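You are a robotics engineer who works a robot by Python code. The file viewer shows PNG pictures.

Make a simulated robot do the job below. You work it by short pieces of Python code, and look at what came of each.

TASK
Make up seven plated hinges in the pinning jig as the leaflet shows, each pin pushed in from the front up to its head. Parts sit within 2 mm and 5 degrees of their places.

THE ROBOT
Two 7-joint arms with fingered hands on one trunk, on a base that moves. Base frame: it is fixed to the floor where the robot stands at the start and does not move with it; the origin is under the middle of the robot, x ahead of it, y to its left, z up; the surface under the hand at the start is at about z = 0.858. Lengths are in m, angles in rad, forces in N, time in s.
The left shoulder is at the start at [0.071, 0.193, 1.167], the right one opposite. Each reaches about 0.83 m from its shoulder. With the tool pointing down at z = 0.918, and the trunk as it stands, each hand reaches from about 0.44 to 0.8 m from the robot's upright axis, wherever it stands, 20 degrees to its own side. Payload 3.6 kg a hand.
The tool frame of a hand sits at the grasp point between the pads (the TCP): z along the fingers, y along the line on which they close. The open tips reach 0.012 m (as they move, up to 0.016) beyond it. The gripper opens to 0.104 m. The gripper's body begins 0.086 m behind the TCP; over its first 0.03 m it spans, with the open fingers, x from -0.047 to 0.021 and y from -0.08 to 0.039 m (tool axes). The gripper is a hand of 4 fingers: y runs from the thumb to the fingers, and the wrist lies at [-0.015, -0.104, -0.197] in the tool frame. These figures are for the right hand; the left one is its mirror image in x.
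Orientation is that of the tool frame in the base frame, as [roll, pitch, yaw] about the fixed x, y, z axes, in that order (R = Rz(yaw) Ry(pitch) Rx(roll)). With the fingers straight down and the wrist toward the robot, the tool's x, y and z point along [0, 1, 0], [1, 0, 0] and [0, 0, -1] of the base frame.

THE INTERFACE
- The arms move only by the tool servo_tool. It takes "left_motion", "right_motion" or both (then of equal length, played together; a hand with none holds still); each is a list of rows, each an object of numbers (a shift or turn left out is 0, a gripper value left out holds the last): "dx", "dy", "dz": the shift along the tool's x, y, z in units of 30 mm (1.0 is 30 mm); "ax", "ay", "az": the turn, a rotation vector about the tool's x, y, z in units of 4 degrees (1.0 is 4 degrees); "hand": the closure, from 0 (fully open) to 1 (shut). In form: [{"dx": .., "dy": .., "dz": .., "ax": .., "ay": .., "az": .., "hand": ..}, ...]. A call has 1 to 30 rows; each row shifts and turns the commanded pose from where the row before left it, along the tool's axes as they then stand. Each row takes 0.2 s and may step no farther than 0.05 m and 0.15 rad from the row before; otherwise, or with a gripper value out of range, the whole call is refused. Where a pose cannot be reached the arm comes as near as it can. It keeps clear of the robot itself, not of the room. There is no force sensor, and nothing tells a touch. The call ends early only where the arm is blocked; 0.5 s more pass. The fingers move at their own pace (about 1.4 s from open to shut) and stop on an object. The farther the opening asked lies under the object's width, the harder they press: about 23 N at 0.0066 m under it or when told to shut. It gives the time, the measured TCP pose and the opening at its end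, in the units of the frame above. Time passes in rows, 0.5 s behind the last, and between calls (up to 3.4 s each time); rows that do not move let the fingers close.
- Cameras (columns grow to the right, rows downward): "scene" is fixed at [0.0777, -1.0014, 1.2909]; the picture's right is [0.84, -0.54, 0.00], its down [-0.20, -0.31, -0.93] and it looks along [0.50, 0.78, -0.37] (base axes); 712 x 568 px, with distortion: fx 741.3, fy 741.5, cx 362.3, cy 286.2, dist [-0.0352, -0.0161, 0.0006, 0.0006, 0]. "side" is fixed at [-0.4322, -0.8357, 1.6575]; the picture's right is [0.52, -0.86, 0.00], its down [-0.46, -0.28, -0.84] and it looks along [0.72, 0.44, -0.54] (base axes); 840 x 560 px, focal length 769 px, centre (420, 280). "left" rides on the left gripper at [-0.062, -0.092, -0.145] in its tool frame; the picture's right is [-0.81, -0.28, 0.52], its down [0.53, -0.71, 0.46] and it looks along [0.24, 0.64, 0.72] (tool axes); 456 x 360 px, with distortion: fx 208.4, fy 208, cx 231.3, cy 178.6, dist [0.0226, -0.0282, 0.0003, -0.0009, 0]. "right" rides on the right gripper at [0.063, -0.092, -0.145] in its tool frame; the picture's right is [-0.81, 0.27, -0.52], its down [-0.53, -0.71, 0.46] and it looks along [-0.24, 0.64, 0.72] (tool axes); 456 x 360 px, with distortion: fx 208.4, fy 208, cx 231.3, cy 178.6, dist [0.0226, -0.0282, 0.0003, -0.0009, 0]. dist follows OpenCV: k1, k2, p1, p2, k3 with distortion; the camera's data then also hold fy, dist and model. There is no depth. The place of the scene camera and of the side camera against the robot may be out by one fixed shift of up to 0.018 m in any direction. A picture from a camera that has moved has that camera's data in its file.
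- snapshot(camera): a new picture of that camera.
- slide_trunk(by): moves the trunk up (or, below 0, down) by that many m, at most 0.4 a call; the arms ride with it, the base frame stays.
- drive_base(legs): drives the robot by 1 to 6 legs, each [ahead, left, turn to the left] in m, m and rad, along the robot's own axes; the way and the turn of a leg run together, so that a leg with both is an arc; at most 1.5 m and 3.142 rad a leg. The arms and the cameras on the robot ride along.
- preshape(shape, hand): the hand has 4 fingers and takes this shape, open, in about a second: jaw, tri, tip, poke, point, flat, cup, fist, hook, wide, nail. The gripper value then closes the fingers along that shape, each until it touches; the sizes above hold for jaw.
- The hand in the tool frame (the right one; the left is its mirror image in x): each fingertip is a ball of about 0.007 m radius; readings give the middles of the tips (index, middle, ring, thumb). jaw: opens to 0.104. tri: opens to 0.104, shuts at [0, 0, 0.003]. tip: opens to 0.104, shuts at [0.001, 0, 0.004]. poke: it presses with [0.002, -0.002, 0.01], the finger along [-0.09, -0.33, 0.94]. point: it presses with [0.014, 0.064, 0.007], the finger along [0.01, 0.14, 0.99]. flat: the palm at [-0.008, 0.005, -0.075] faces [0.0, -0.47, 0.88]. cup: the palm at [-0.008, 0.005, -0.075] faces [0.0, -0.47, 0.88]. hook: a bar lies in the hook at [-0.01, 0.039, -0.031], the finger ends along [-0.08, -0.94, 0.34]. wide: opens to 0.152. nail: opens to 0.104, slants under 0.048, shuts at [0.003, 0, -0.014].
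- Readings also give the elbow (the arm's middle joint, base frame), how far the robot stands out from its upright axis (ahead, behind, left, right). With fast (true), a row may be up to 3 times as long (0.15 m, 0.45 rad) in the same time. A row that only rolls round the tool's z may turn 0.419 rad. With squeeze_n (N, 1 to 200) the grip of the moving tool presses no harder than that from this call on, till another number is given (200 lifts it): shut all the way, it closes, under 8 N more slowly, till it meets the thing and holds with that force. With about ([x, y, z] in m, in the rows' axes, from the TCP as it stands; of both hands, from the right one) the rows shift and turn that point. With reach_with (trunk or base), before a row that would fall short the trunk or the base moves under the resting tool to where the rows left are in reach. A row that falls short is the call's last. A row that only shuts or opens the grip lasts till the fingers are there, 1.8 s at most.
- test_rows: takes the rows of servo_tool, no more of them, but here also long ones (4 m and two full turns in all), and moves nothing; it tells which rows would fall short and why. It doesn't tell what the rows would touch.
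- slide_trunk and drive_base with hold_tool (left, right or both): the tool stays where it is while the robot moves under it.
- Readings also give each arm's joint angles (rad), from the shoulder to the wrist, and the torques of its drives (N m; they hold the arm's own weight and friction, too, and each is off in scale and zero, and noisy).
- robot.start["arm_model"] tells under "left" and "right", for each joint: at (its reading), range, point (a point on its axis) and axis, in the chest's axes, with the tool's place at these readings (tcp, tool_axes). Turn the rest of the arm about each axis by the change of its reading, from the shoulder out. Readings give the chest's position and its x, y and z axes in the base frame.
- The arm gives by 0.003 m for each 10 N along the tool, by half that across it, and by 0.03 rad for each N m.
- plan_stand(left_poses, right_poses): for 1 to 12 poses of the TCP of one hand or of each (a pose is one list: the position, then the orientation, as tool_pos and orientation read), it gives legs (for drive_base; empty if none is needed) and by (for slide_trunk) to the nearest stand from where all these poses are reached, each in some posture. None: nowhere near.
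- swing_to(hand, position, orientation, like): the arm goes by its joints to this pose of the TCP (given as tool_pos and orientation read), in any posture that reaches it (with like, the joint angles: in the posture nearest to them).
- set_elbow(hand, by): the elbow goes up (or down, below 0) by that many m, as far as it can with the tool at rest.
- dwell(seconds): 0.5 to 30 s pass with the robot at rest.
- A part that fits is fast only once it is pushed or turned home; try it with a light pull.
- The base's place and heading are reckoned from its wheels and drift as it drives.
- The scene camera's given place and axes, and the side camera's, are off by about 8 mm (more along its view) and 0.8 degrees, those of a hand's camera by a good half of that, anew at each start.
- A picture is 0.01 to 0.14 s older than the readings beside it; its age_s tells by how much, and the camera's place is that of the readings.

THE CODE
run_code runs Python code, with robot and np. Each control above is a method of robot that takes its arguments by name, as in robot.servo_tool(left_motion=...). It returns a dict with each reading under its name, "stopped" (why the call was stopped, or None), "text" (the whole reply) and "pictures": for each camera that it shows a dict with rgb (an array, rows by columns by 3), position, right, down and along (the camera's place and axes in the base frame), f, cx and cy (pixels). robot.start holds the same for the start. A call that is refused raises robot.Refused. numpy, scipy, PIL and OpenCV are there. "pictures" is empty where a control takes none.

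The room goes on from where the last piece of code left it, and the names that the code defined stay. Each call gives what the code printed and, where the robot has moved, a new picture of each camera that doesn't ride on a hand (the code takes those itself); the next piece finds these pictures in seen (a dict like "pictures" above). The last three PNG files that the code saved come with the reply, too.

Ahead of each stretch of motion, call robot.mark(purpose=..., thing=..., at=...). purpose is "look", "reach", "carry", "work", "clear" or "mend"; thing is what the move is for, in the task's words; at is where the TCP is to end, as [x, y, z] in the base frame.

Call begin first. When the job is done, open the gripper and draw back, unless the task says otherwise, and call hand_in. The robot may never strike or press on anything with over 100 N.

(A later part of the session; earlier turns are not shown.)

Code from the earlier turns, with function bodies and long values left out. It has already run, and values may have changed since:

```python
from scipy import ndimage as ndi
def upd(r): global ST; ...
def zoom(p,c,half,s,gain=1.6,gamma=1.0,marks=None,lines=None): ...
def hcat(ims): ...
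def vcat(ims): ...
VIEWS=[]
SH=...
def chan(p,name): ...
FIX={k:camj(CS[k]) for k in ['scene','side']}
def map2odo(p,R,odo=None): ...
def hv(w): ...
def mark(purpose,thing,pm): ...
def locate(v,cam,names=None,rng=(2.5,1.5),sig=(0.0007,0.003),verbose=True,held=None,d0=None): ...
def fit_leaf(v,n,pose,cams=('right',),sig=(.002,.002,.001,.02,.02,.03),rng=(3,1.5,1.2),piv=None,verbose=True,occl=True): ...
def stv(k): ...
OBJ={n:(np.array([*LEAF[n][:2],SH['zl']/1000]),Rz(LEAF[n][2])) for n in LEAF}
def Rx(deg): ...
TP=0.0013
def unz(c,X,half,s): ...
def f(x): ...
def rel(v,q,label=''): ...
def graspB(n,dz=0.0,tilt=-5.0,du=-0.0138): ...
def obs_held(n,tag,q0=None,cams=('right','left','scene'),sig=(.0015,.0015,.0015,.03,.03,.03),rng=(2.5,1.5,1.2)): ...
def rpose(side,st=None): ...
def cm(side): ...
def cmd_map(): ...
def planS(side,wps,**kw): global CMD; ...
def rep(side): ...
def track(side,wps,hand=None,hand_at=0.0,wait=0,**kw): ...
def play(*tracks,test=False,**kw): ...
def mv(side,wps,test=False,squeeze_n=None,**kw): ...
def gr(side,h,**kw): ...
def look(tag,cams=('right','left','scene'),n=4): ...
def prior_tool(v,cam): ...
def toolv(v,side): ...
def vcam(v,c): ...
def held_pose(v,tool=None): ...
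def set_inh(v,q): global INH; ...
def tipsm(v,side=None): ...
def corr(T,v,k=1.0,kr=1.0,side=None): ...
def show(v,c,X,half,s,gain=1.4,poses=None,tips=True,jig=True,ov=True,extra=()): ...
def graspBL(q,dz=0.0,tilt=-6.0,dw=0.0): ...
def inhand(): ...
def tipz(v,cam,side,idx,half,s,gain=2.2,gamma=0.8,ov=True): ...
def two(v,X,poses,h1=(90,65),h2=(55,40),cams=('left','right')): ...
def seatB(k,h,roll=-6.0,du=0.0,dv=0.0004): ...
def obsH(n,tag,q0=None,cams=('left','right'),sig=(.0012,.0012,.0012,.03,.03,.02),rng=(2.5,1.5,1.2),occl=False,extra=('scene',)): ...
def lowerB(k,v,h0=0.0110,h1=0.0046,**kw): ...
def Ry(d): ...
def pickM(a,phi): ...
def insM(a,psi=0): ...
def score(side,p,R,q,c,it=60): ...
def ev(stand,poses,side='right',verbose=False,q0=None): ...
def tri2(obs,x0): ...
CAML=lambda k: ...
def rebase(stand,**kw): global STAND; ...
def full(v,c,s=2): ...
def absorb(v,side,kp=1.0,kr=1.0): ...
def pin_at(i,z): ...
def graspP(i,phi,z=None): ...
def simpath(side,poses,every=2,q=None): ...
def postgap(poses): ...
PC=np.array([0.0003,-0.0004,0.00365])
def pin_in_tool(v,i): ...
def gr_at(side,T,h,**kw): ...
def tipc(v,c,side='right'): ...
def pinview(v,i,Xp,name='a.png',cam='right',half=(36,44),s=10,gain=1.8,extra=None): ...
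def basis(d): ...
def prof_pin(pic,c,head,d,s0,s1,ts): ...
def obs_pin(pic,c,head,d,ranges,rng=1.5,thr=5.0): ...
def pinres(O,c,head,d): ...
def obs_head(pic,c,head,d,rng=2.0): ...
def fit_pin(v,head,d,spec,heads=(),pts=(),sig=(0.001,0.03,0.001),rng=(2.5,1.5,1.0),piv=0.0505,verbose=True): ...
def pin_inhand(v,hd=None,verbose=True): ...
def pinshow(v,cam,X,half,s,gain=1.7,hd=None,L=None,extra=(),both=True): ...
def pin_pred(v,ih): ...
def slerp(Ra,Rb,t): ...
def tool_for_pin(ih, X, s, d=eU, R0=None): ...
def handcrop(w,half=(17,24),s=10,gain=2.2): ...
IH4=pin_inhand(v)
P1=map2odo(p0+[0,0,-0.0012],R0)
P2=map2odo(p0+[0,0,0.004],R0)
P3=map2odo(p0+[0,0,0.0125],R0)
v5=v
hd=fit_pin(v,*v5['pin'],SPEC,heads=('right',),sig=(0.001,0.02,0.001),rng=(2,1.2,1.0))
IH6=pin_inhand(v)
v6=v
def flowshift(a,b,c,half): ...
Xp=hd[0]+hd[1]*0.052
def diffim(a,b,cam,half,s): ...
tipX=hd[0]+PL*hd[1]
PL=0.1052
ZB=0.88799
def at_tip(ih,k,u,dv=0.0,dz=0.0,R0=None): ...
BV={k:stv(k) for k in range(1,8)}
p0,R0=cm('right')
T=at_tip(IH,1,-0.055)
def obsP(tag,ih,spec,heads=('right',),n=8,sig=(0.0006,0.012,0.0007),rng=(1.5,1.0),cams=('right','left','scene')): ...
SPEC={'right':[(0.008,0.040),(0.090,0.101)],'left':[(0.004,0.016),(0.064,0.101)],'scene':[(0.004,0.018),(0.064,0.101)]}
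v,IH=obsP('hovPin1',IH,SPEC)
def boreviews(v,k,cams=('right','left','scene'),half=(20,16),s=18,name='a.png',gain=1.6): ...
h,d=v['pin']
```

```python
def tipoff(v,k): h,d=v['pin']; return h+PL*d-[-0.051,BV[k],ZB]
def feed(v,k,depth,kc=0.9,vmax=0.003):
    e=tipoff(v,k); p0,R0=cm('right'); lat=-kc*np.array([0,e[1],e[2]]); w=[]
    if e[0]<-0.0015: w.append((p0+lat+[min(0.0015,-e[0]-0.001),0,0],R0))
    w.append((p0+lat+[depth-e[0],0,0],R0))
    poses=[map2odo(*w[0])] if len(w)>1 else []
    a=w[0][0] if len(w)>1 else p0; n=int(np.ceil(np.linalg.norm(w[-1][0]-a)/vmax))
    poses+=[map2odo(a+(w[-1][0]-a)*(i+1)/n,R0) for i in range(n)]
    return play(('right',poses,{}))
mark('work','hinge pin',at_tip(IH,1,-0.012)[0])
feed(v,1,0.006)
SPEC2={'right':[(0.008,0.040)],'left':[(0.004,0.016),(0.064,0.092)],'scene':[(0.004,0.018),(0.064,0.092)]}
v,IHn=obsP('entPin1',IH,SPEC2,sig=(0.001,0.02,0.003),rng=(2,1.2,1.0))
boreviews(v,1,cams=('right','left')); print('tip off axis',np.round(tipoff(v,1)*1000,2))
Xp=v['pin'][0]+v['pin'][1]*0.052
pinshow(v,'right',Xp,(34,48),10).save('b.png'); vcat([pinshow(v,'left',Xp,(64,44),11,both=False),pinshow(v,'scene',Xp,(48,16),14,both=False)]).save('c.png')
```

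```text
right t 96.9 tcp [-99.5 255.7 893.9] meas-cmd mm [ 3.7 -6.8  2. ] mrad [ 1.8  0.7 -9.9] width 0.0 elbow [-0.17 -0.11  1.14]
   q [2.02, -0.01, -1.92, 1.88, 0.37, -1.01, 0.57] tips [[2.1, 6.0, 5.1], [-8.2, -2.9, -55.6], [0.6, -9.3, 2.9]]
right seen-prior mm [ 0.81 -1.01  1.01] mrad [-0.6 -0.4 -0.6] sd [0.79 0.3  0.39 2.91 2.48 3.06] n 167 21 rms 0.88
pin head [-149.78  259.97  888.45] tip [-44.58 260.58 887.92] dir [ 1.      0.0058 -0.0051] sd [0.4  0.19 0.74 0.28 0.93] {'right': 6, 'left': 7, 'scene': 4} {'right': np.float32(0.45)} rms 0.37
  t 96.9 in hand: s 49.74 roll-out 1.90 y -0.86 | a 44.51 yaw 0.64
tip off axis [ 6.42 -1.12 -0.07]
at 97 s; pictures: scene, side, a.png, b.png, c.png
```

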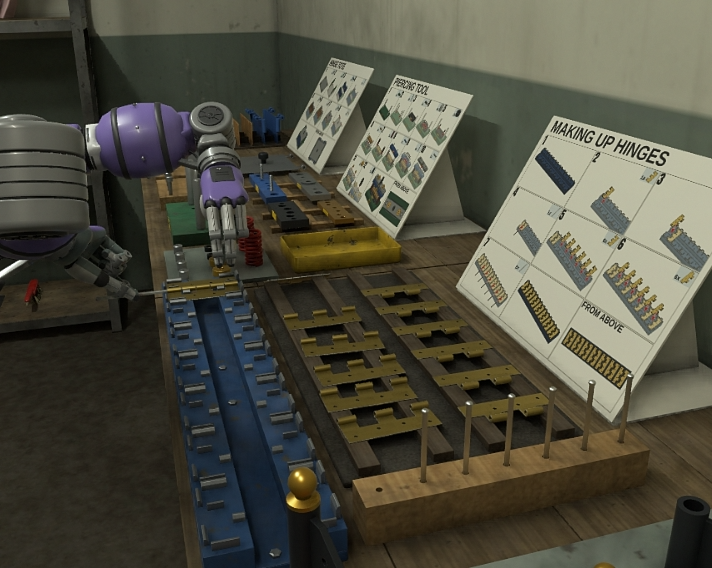

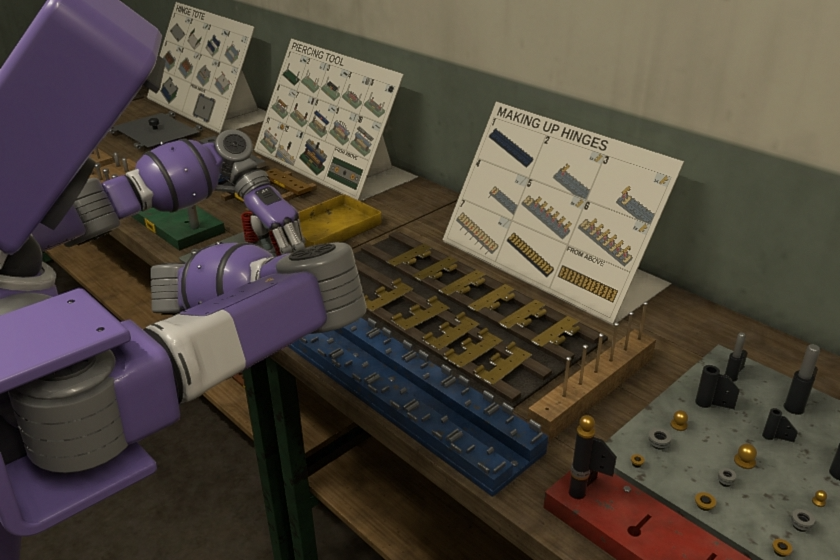

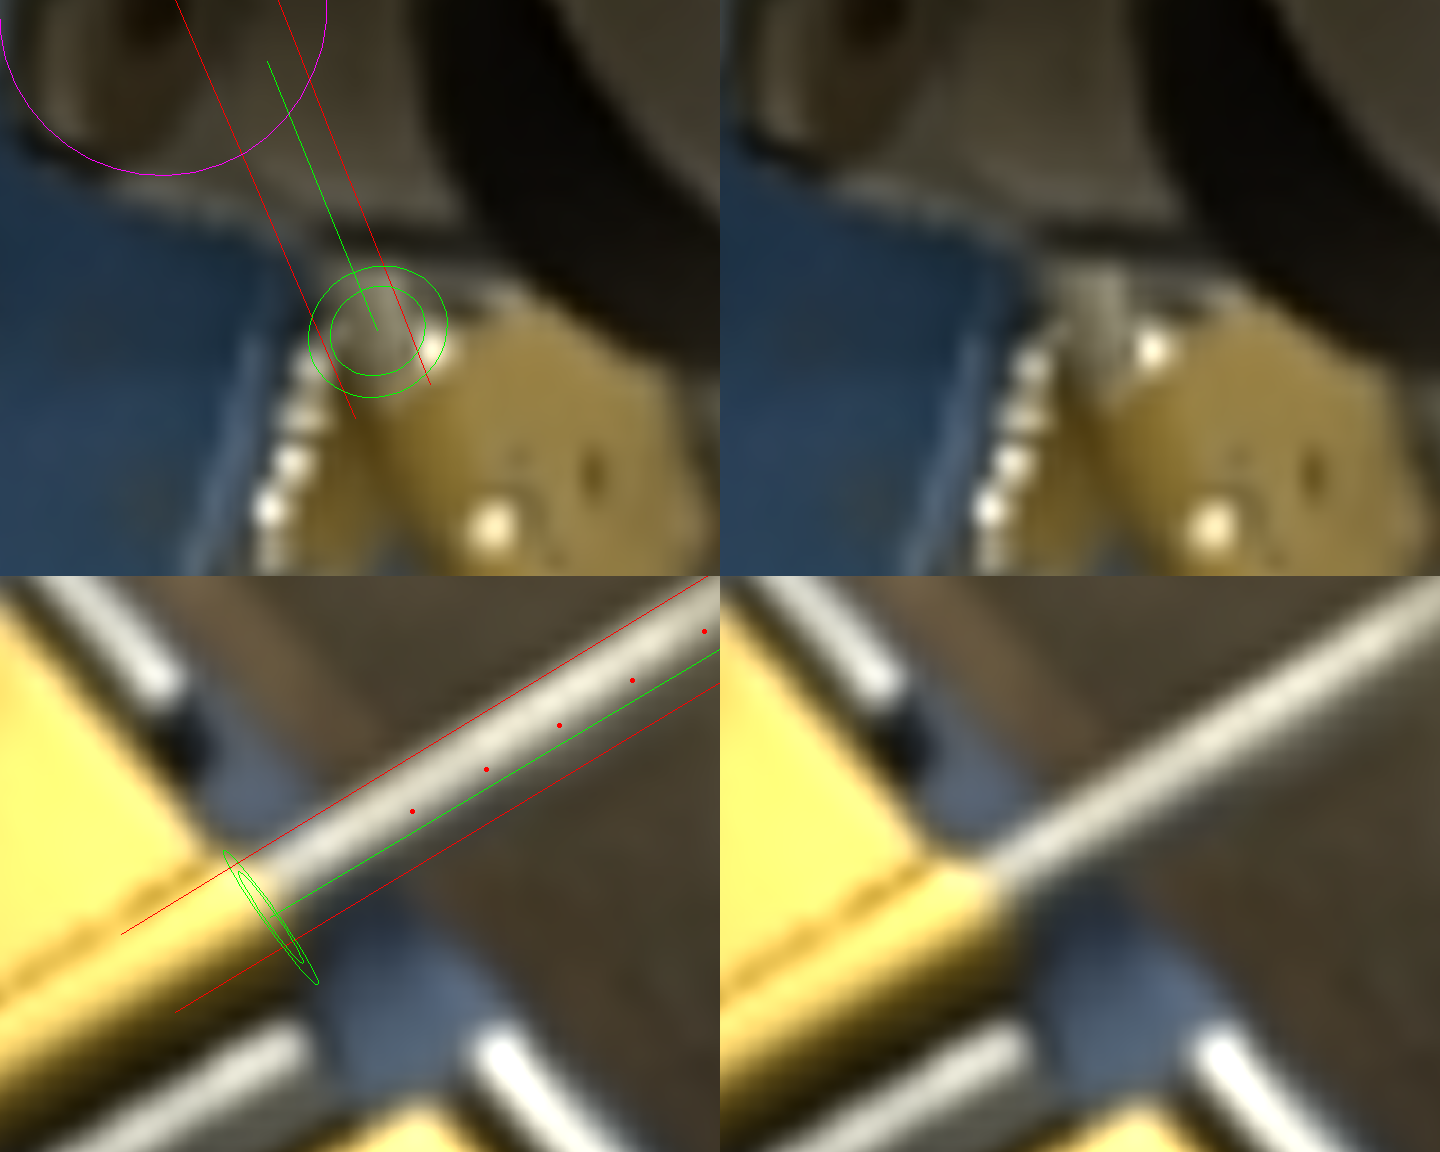

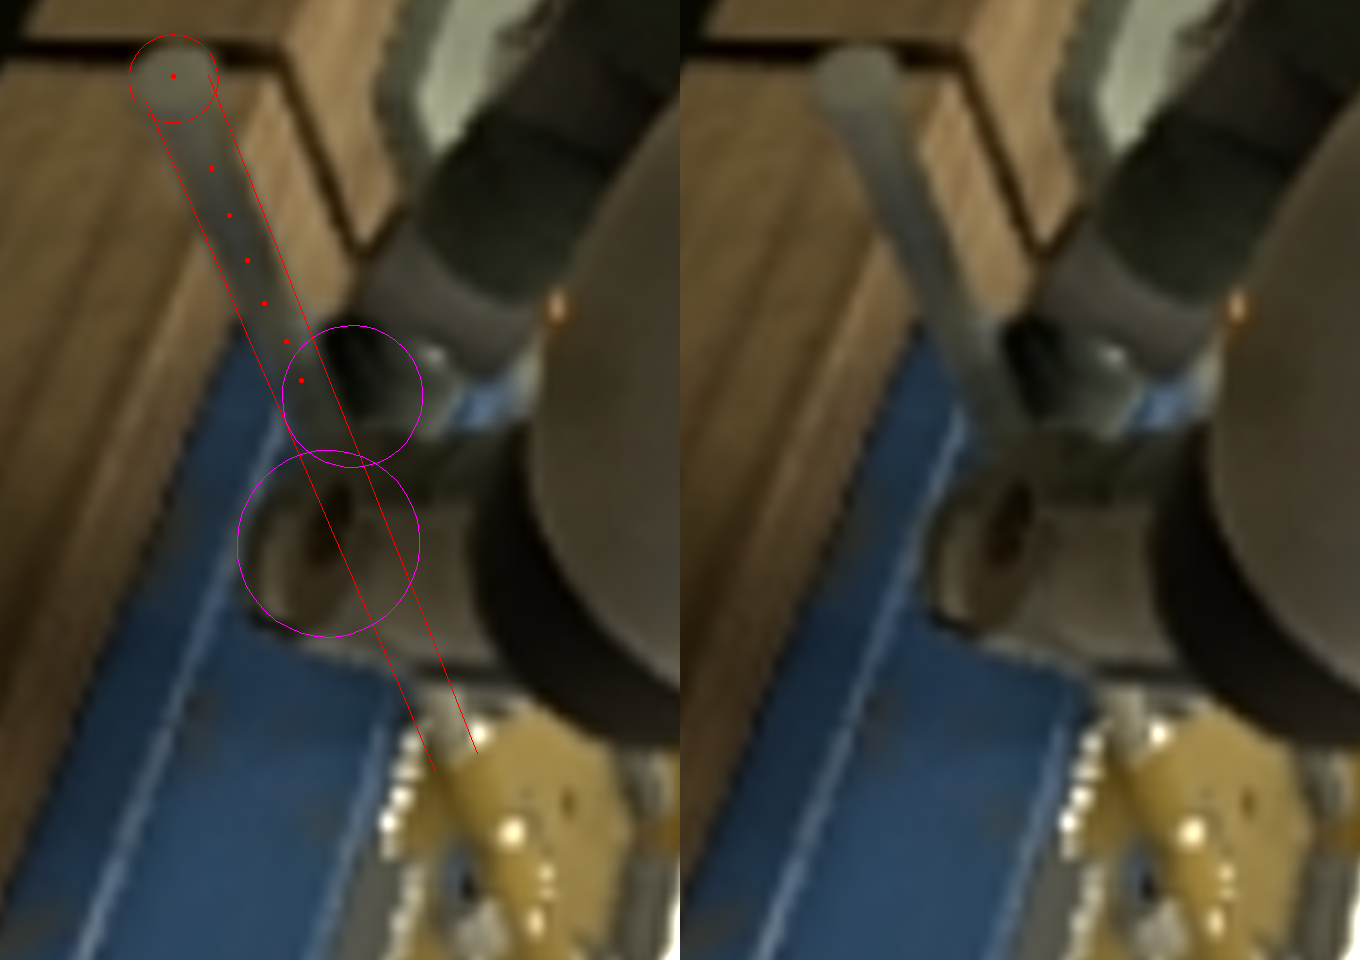

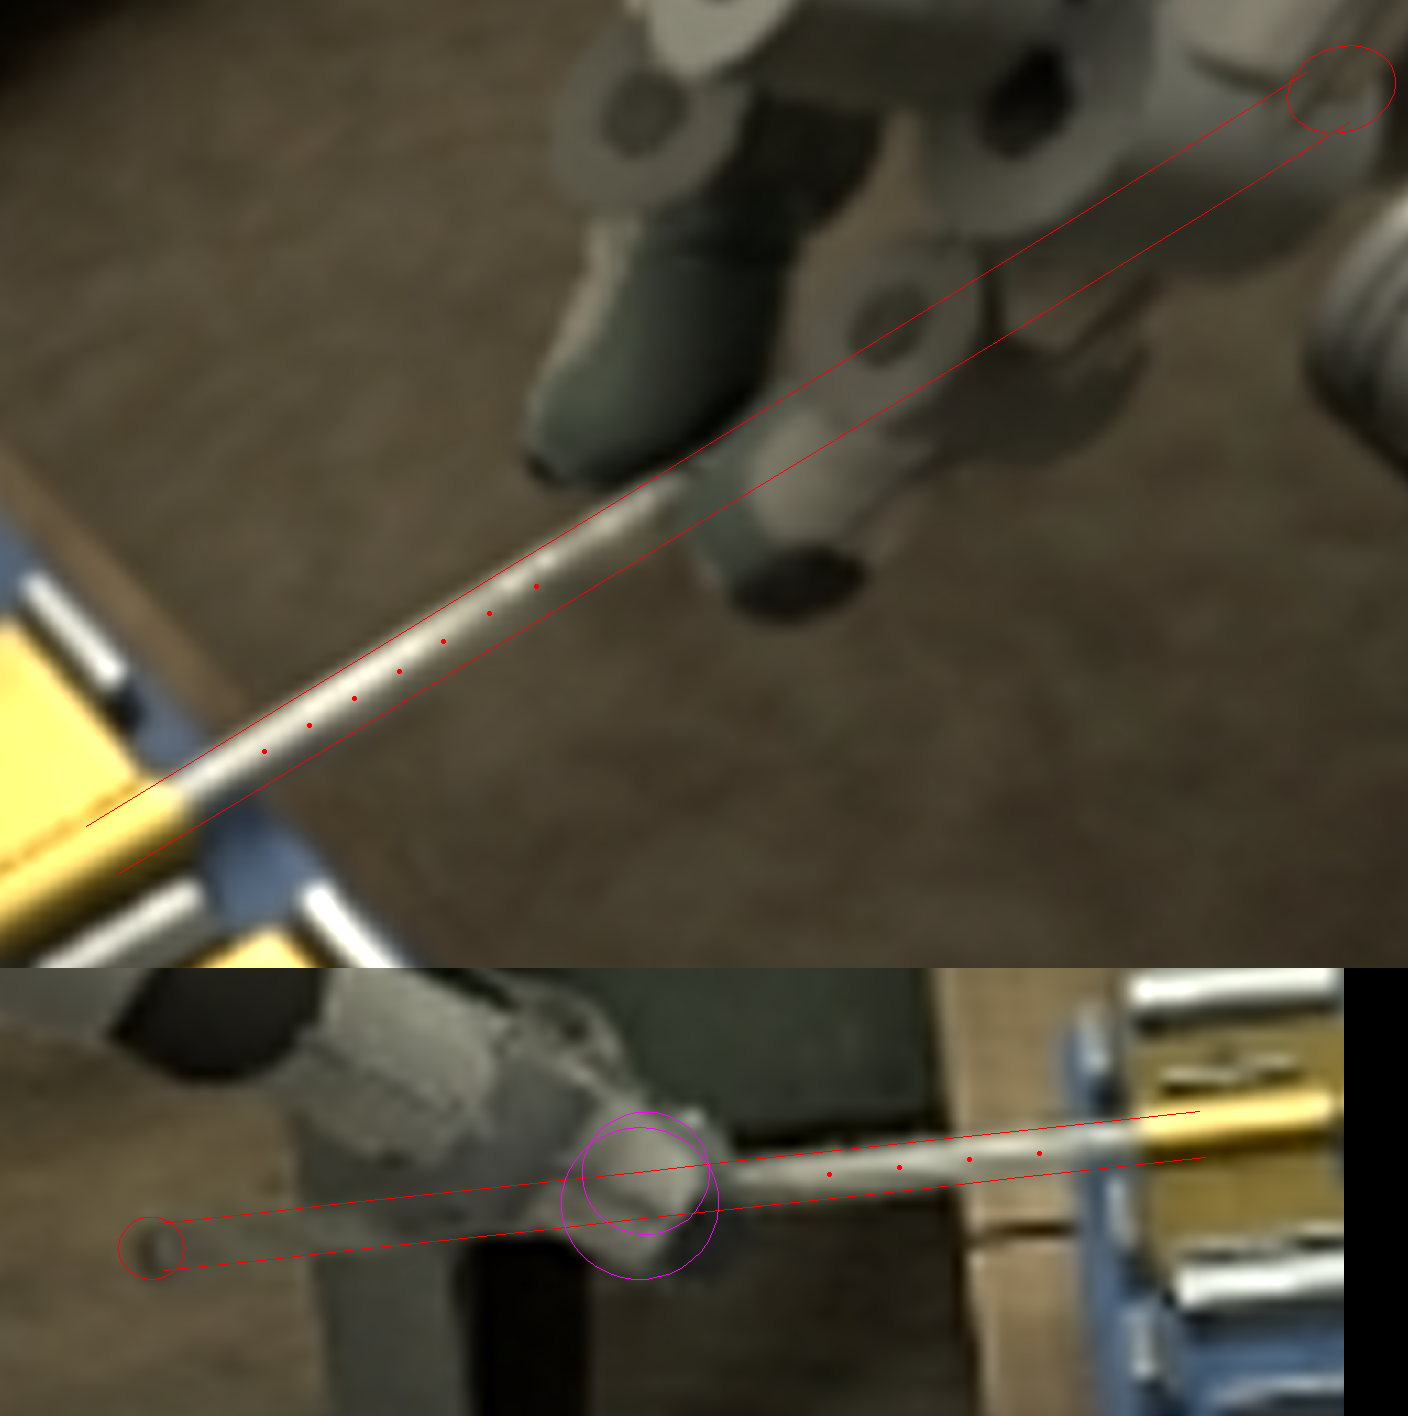

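```python
IH=IHn
def feed2(v,k,depth,kc=0.9,vmax=0.007):
    h,d=v['pin']; p0,R0=cm('right'); e=h+0.055*d-[0,BV[k],ZB]; lat=-kc*np.array([0,e[1],e[2]]); du=depth-tipoff(v,k)[0]
    return mv('right',[(p0+lat+[0.004,0,0],R0),(p0+lat+[du,0,0],R0)],vmax=vmax,blend=0.001,vstart=0.003,vend=0.004)
feed2(v,1,0.037)
SPEC3={'right':[(0.008,0.040)],'scene':[(0.004,0.018)]}
v,IHn=obsP('inPin1',IH,SPEC3,sig=(0.0007,0.012,0.004),rng=(2,1.2,1.0)); print('tip',np.round(tipoff(v,1)*1000,2))
for n in('A2','B1'): fit_leaf(v,n,OBJ[n],('left',),sig=(.0005,.0005,.001,.02,.02,.01))
Xp=v['pin'][0]+v['pin'][1]*0.052
pinshow(v,'right',Xp,(34,48),10).save('b.png'); vcat([show(v,'left',[-0.04,BV[1],ZB],(80,56),8,ov=False),pinshow(v,'scene',Xp+[0.02,0,0],(64,20),10,both=False)]).save('c.png')
```

```text
right t 98.3 tcp [-68.5 259.  892.4] meas-cmd mm [ 4.1 -4.9  0.6] mrad [ 1.8  0.7 -9.9] width 0.5 elbow [-0.16 -0.12  1.14]
   q [2.02, 0.0, -1.92, 1.78, 0.4, -0.92, 0.52] tips [[1.1, 5.9, 3.6], [-8.0, -3.0, -55.2], [0.7, -8.8, 3.6]]
right seen-prior mm [ 0.17 -0.72  0.87] mrad [0.6 0.4 0.6] sd [0.75 0.21 0.36 2.94 2.25 2.99] n 177 36 rms 0.85
pin head [-119.84  262.05  888.48] tip [-14.64 262.52 887.88] dir [ 1.      0.0045 -0.0057] sd [0.67 0.3  0.67 0.53 4.  ] {'right': 6, 'scene': 2} {'right': None} rms 0.53
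  t 98.3 in hand: s 49.74 roll-out 1.59 y -0.42 | a 44.50 yaw 0.49
tip [36.36  0.82 -0.11]
A2 at [ -0.29 261.55 885.64] deg [ 0.87  0.12 -0.09] | moved [-0.27 -0.33  0.18] [ 0.87  0.12 -0.09] sd [0.2  0.41 0.39 0.5  0.52 0.48] {'left': 78} rms 0.73
B1 at [ -0.06 262.   885.21] deg [-0.01 -0.04  0.04] | moved [ 0.23 -0.    0.05] [-0.01 -0.04  0.04] sd [0.16 0.38 0.46 0.56 0.59 0.43] {'left': 107} rms 0.91
at 98 s; pictures: scene, side, b.png, c.png
```

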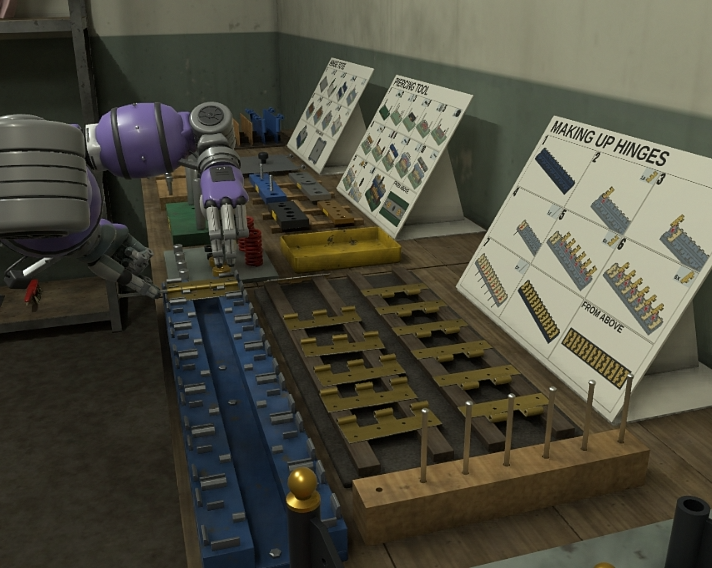

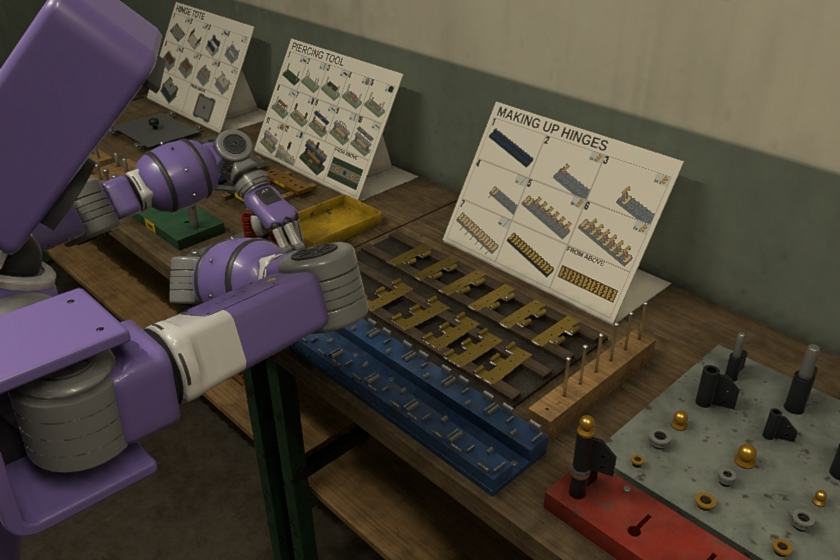

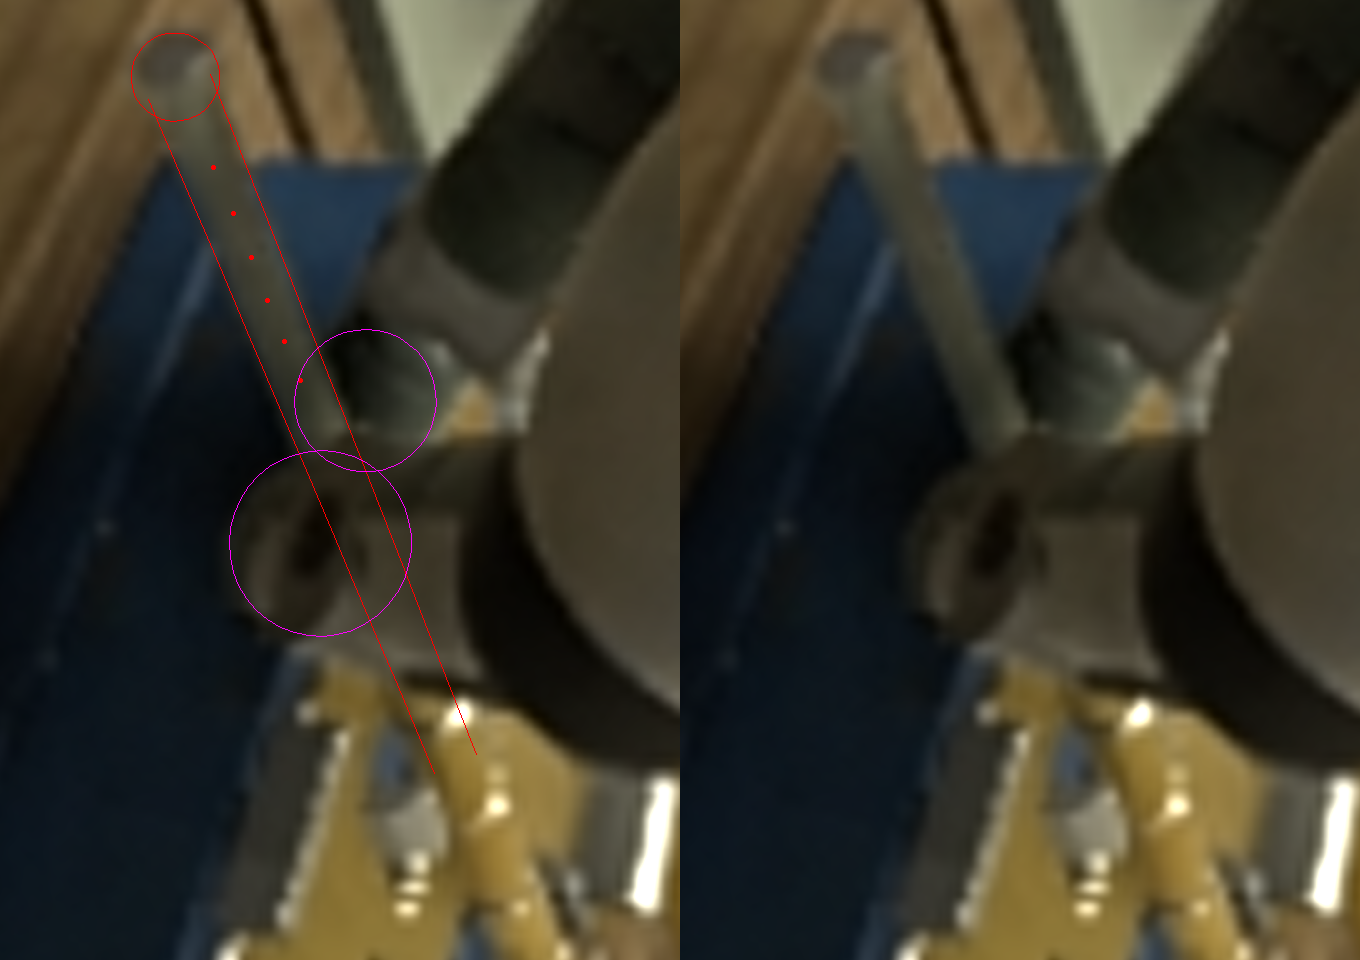

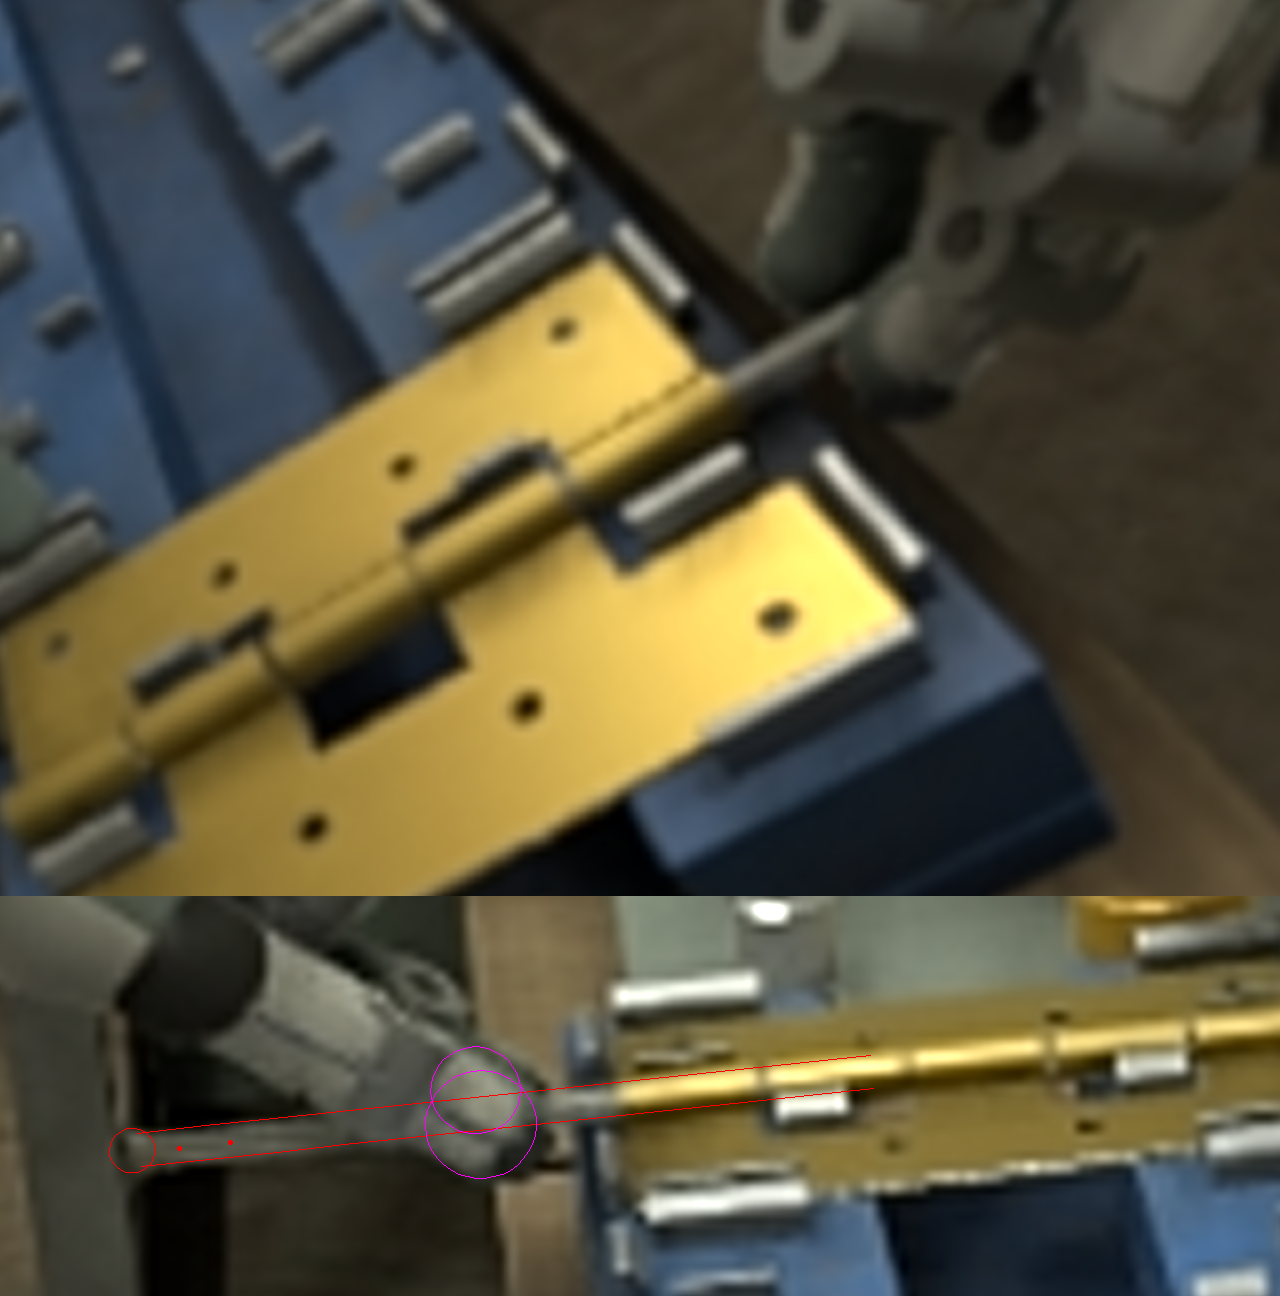

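```python
absorb(v,'right',0.8,0.5)
def pinch_at(k,u,dz=0.0,dv=0.0,R=None):
    R=cm('right')[1] if R is None else R; return np.array([u,BV[k]+dv,ZB+dz])-R@PC,R
gr('right',hv(0.015))
mv('right',[pinch_at(1,-0.131,dz=-0.0005)],vmax=0.025,acc=0.015,vstart=0.008)
gr('right',1.0,squeeze_n=15)
v=look('behindPin1',('right','left','scene'),n=6); locate(v,'right',rng=(3,1.5),sig=(0.001,0.004)); locate(v,'left',sig=(0.001,0.004),verbose=False)
h,d=VIEWS[-2]['pin']; fit_pin(v,h,d,{'left':[(0.012,0.060)],'scene':[(0.012,0.055)]},sig=(0.001,0.02,0.001),rng=(2,1.2)); print(tipsm(v))
vcat([pinshow(v,'left',[-0.095,BV[1],ZB],(72,50),9.5,both=False,extra=tipc(v,vcam(v,'left'))),pinshow(v,'scene',[-0.095,BV[1],ZB],(48,20),14,both=False)]).save('a.png')
```

```text
right t 99.8 tcp [-68.7 258.9 892.4] meas-cmd mm [ 3.8 -4.3 -0.1] mrad [  1.5   0.5 -10.2] width 13.7 elbow [-0.16 -0.12  1.14]
   q [2.02, 0.0, -1.92, 1.78, 0.4, -0.92, 0.52] tips [[1.1, 15.2, 4.9], [-9.5, -3.3, -47.0], [0.4, -15.9, 3.7]]
right t 101.0 tcp [-130.1  256.5  889.9] meas-cmd mm [ 3.3 -5.6 -0.4] mrad [  1.5   0.5 -10.2] width 13.7 elbow [-0.16 -0.11  1.13]
   q [1.97, -0.03, -1.92, 1.95, 0.33, -1.11, 0.59] tips [[1.1, 15.2, 4.9], [-9.5, -3.3, -47.0], [0.4, -15.9, 3.7]]
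right t 102.1 tcp [-129.7  256.7  890.1] meas-cmd mm [ 3.6 -5.4 -0.2] mrad [  1.5   0.5 -10.2] width 0.1 elbow [-0.16 -0.11  1.13]
   q [1.97, -0.03, -1.92, 1.95, 0.33, -1.11, 0.59] tips [[2.5, 4.7, 3.6], [-9.2, -4.4, -47.9], [0.1, -7.7, 3.1]]
right seen-prior mm [-0.17 -0.36 -0.5 ] mrad [ 0.9  0.2 -0.1] sd [0.86 0.39 0.41 2.9  2.57 3.19] n 135 24 rms 0.80
pin head [-119.84  261.9   886.3 ] tip [-14.65 261.35 887.83] dir [ 0.9999 -0.0052  0.0145] sd [0.18 0.36 0.47 0.83 1.  ] {'left': 12, 'scene': 6} {} rms 0.27
[[-132.8, 266.4, 885.5], [-160.3, 257.4, 930.6], [-131.4, 254.0, 887.5]]
at 102 s; pictures: scene, side, a.png
```

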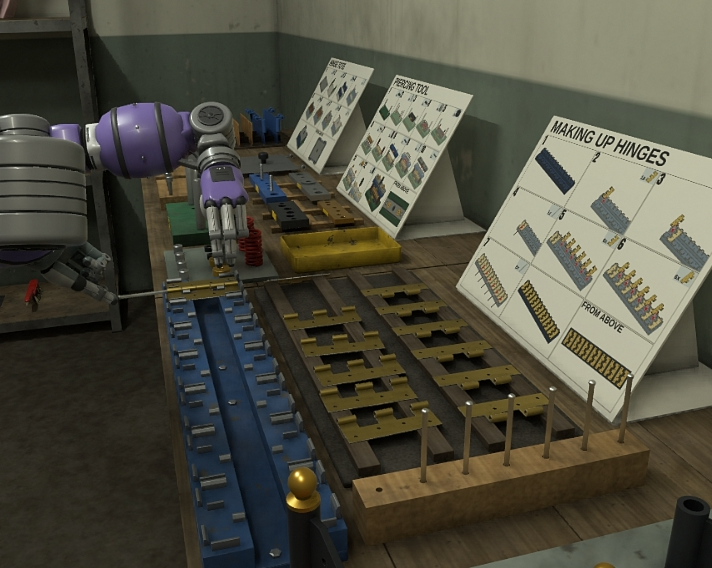

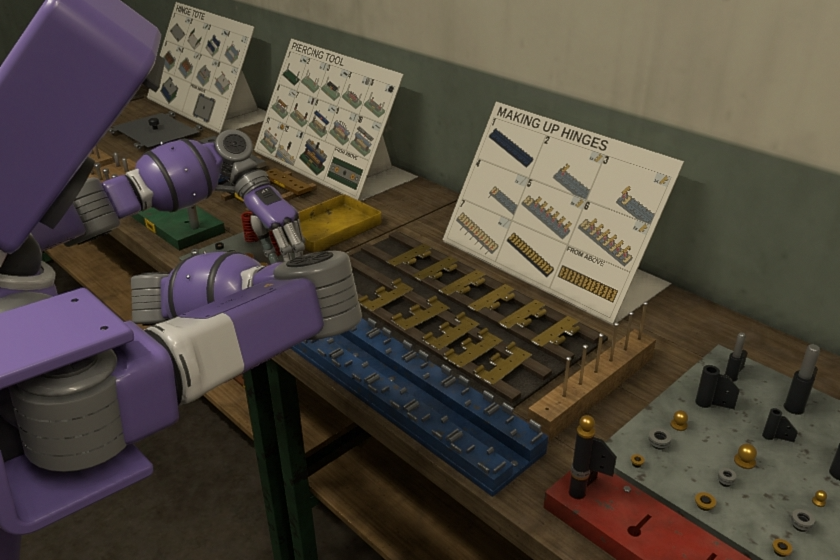

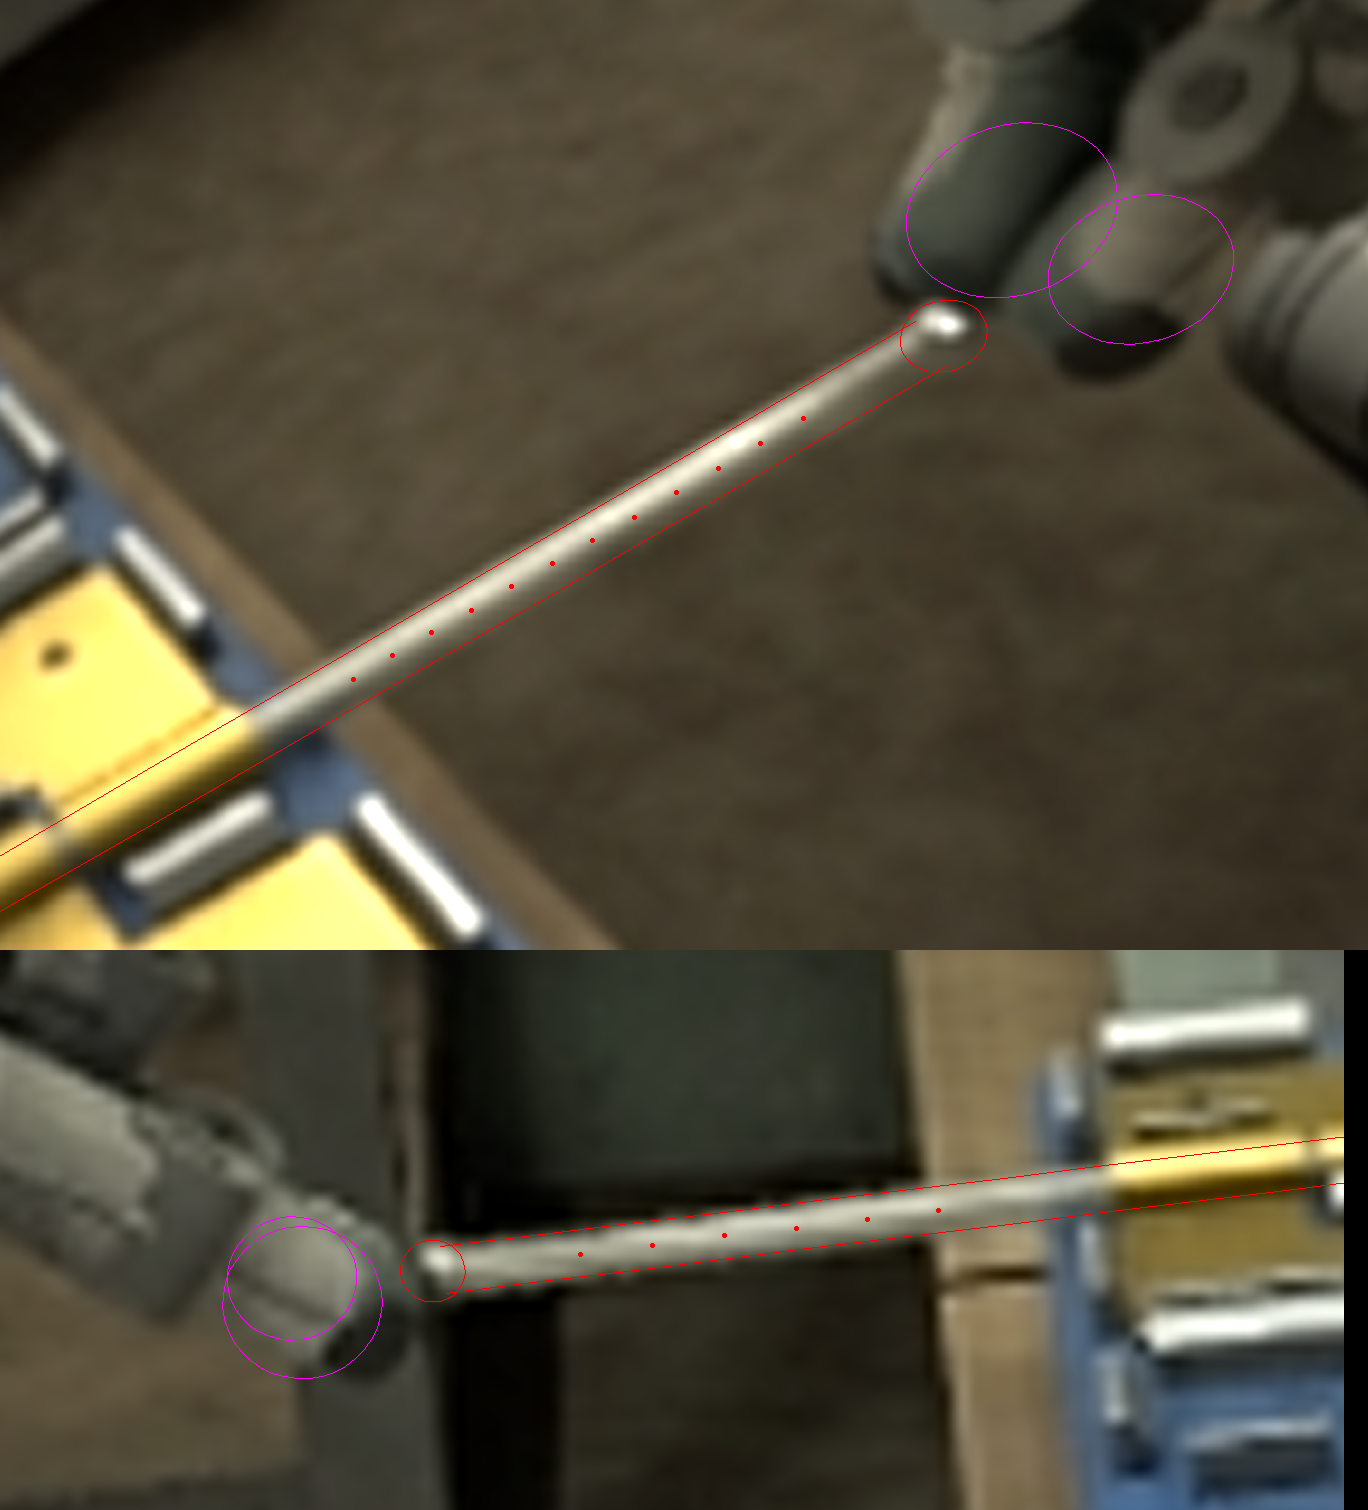

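```python
mark('work','hinge pin',pinch_at(1,-0.058,0.004)[0])
mv('right',[pinch_at(1,-0.124,-0.0005,0.001),pinch_at(1,-0.080,0.0005,0.001),pinch_at(1,-0.069,0.0040,0.001),pinch_at(1,-0.0635,0.0042,0.001)],vmax=0.010,blend=0.002,vstart=0.004,vend=0.004)
v=look('pushPin1',('right','left','scene'),n=6); locate(v,'right',rng=(3,1.5),sig=(0.001,0.004)); locate(v,'left',sig=(0.001,0.004),verbose=False); print(tipsm(v))
for n in('A2','B1'): fit_leaf(v,n,OBJ[n],('left',),sig=(.0005,.0005,.001,.02,.02,.01))
def ruler(c,k,us=(-0.051,-0.053,-0.058,-0.063)): return [(c.proj(np.array([[u,BV[k]-0.006,ZB],[u,BV[k]+0.006,ZB]]) if c.fx<300 else np.array([[u,BV[k],ZB-0.006],[u,BV[k],ZB+0.006]])),(0,255,0)) for u in us]
def homeview(v,k,name='a.png'):
    X=np.array([-0.052,BV[k],ZB]); ims=[]
    for cam,half,s in (('left',(28,20),13),('scene',(20,12),18)):
        c=vcam(v,cam); ims.append(hcat([zoom(v[cam],c.proj(X),half,s,1.7,lines=L) for L in (ruler(c,k),[])]))
    ims.append(show(v,'left',[0,BV[k],ZB],(90,50),8,ov=False)); vcat(ims).save(name)
homeview(v,1)
```

```text
right t 104.2 tcp [-63.3 258.2 895.6] meas-cmd mm [ 2.6 -4.9  0.5] mrad [ 0.8 -1.5 -9.9] width 0.1 elbow [-0.16 -0.12  1.14]
   q [2.0, 0.01, -1.89, 1.76, 0.41, -0.91, 0.47] tips [[2.1, 0.9, 2.9], [-9.3, -3.2, -52.2], [-4.0, -2.0, 3.0]]
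right seen-prior mm [-0.03  0.7   0.17] mrad [0.3 0.5 0.5] sd [0.71 0.2  0.35 2.7  2.22 2.92] n 141 46 rms 0.92
[[-65.3, 264.7, 891.6], [-95.6, 260.7, 939.1], [-60.9, 261.8, 895.8]]
A2 at [  0.   261.64 885.61] deg [ 0.88  0.   -0.17] | moved [-0.01 -0.24  0.15] [ 0.88  0.   -0.17] sd [0.19 0.41 0.39 0.51 0.52 0.48] {'left': 75} rms 0.62
B1 at [ -0.16 262.03 885.1 ] deg [ 0.14 -0.33 -0.05] | moved [ 0.15  0.03 -0.01] [ 0.14 -0.33 -0.05] sd [0.16 0.38 0.46 0.56 0.59 0.43] {'left': 107} rms 0.89
at 108 s; pictures: scene, side, a.png
```

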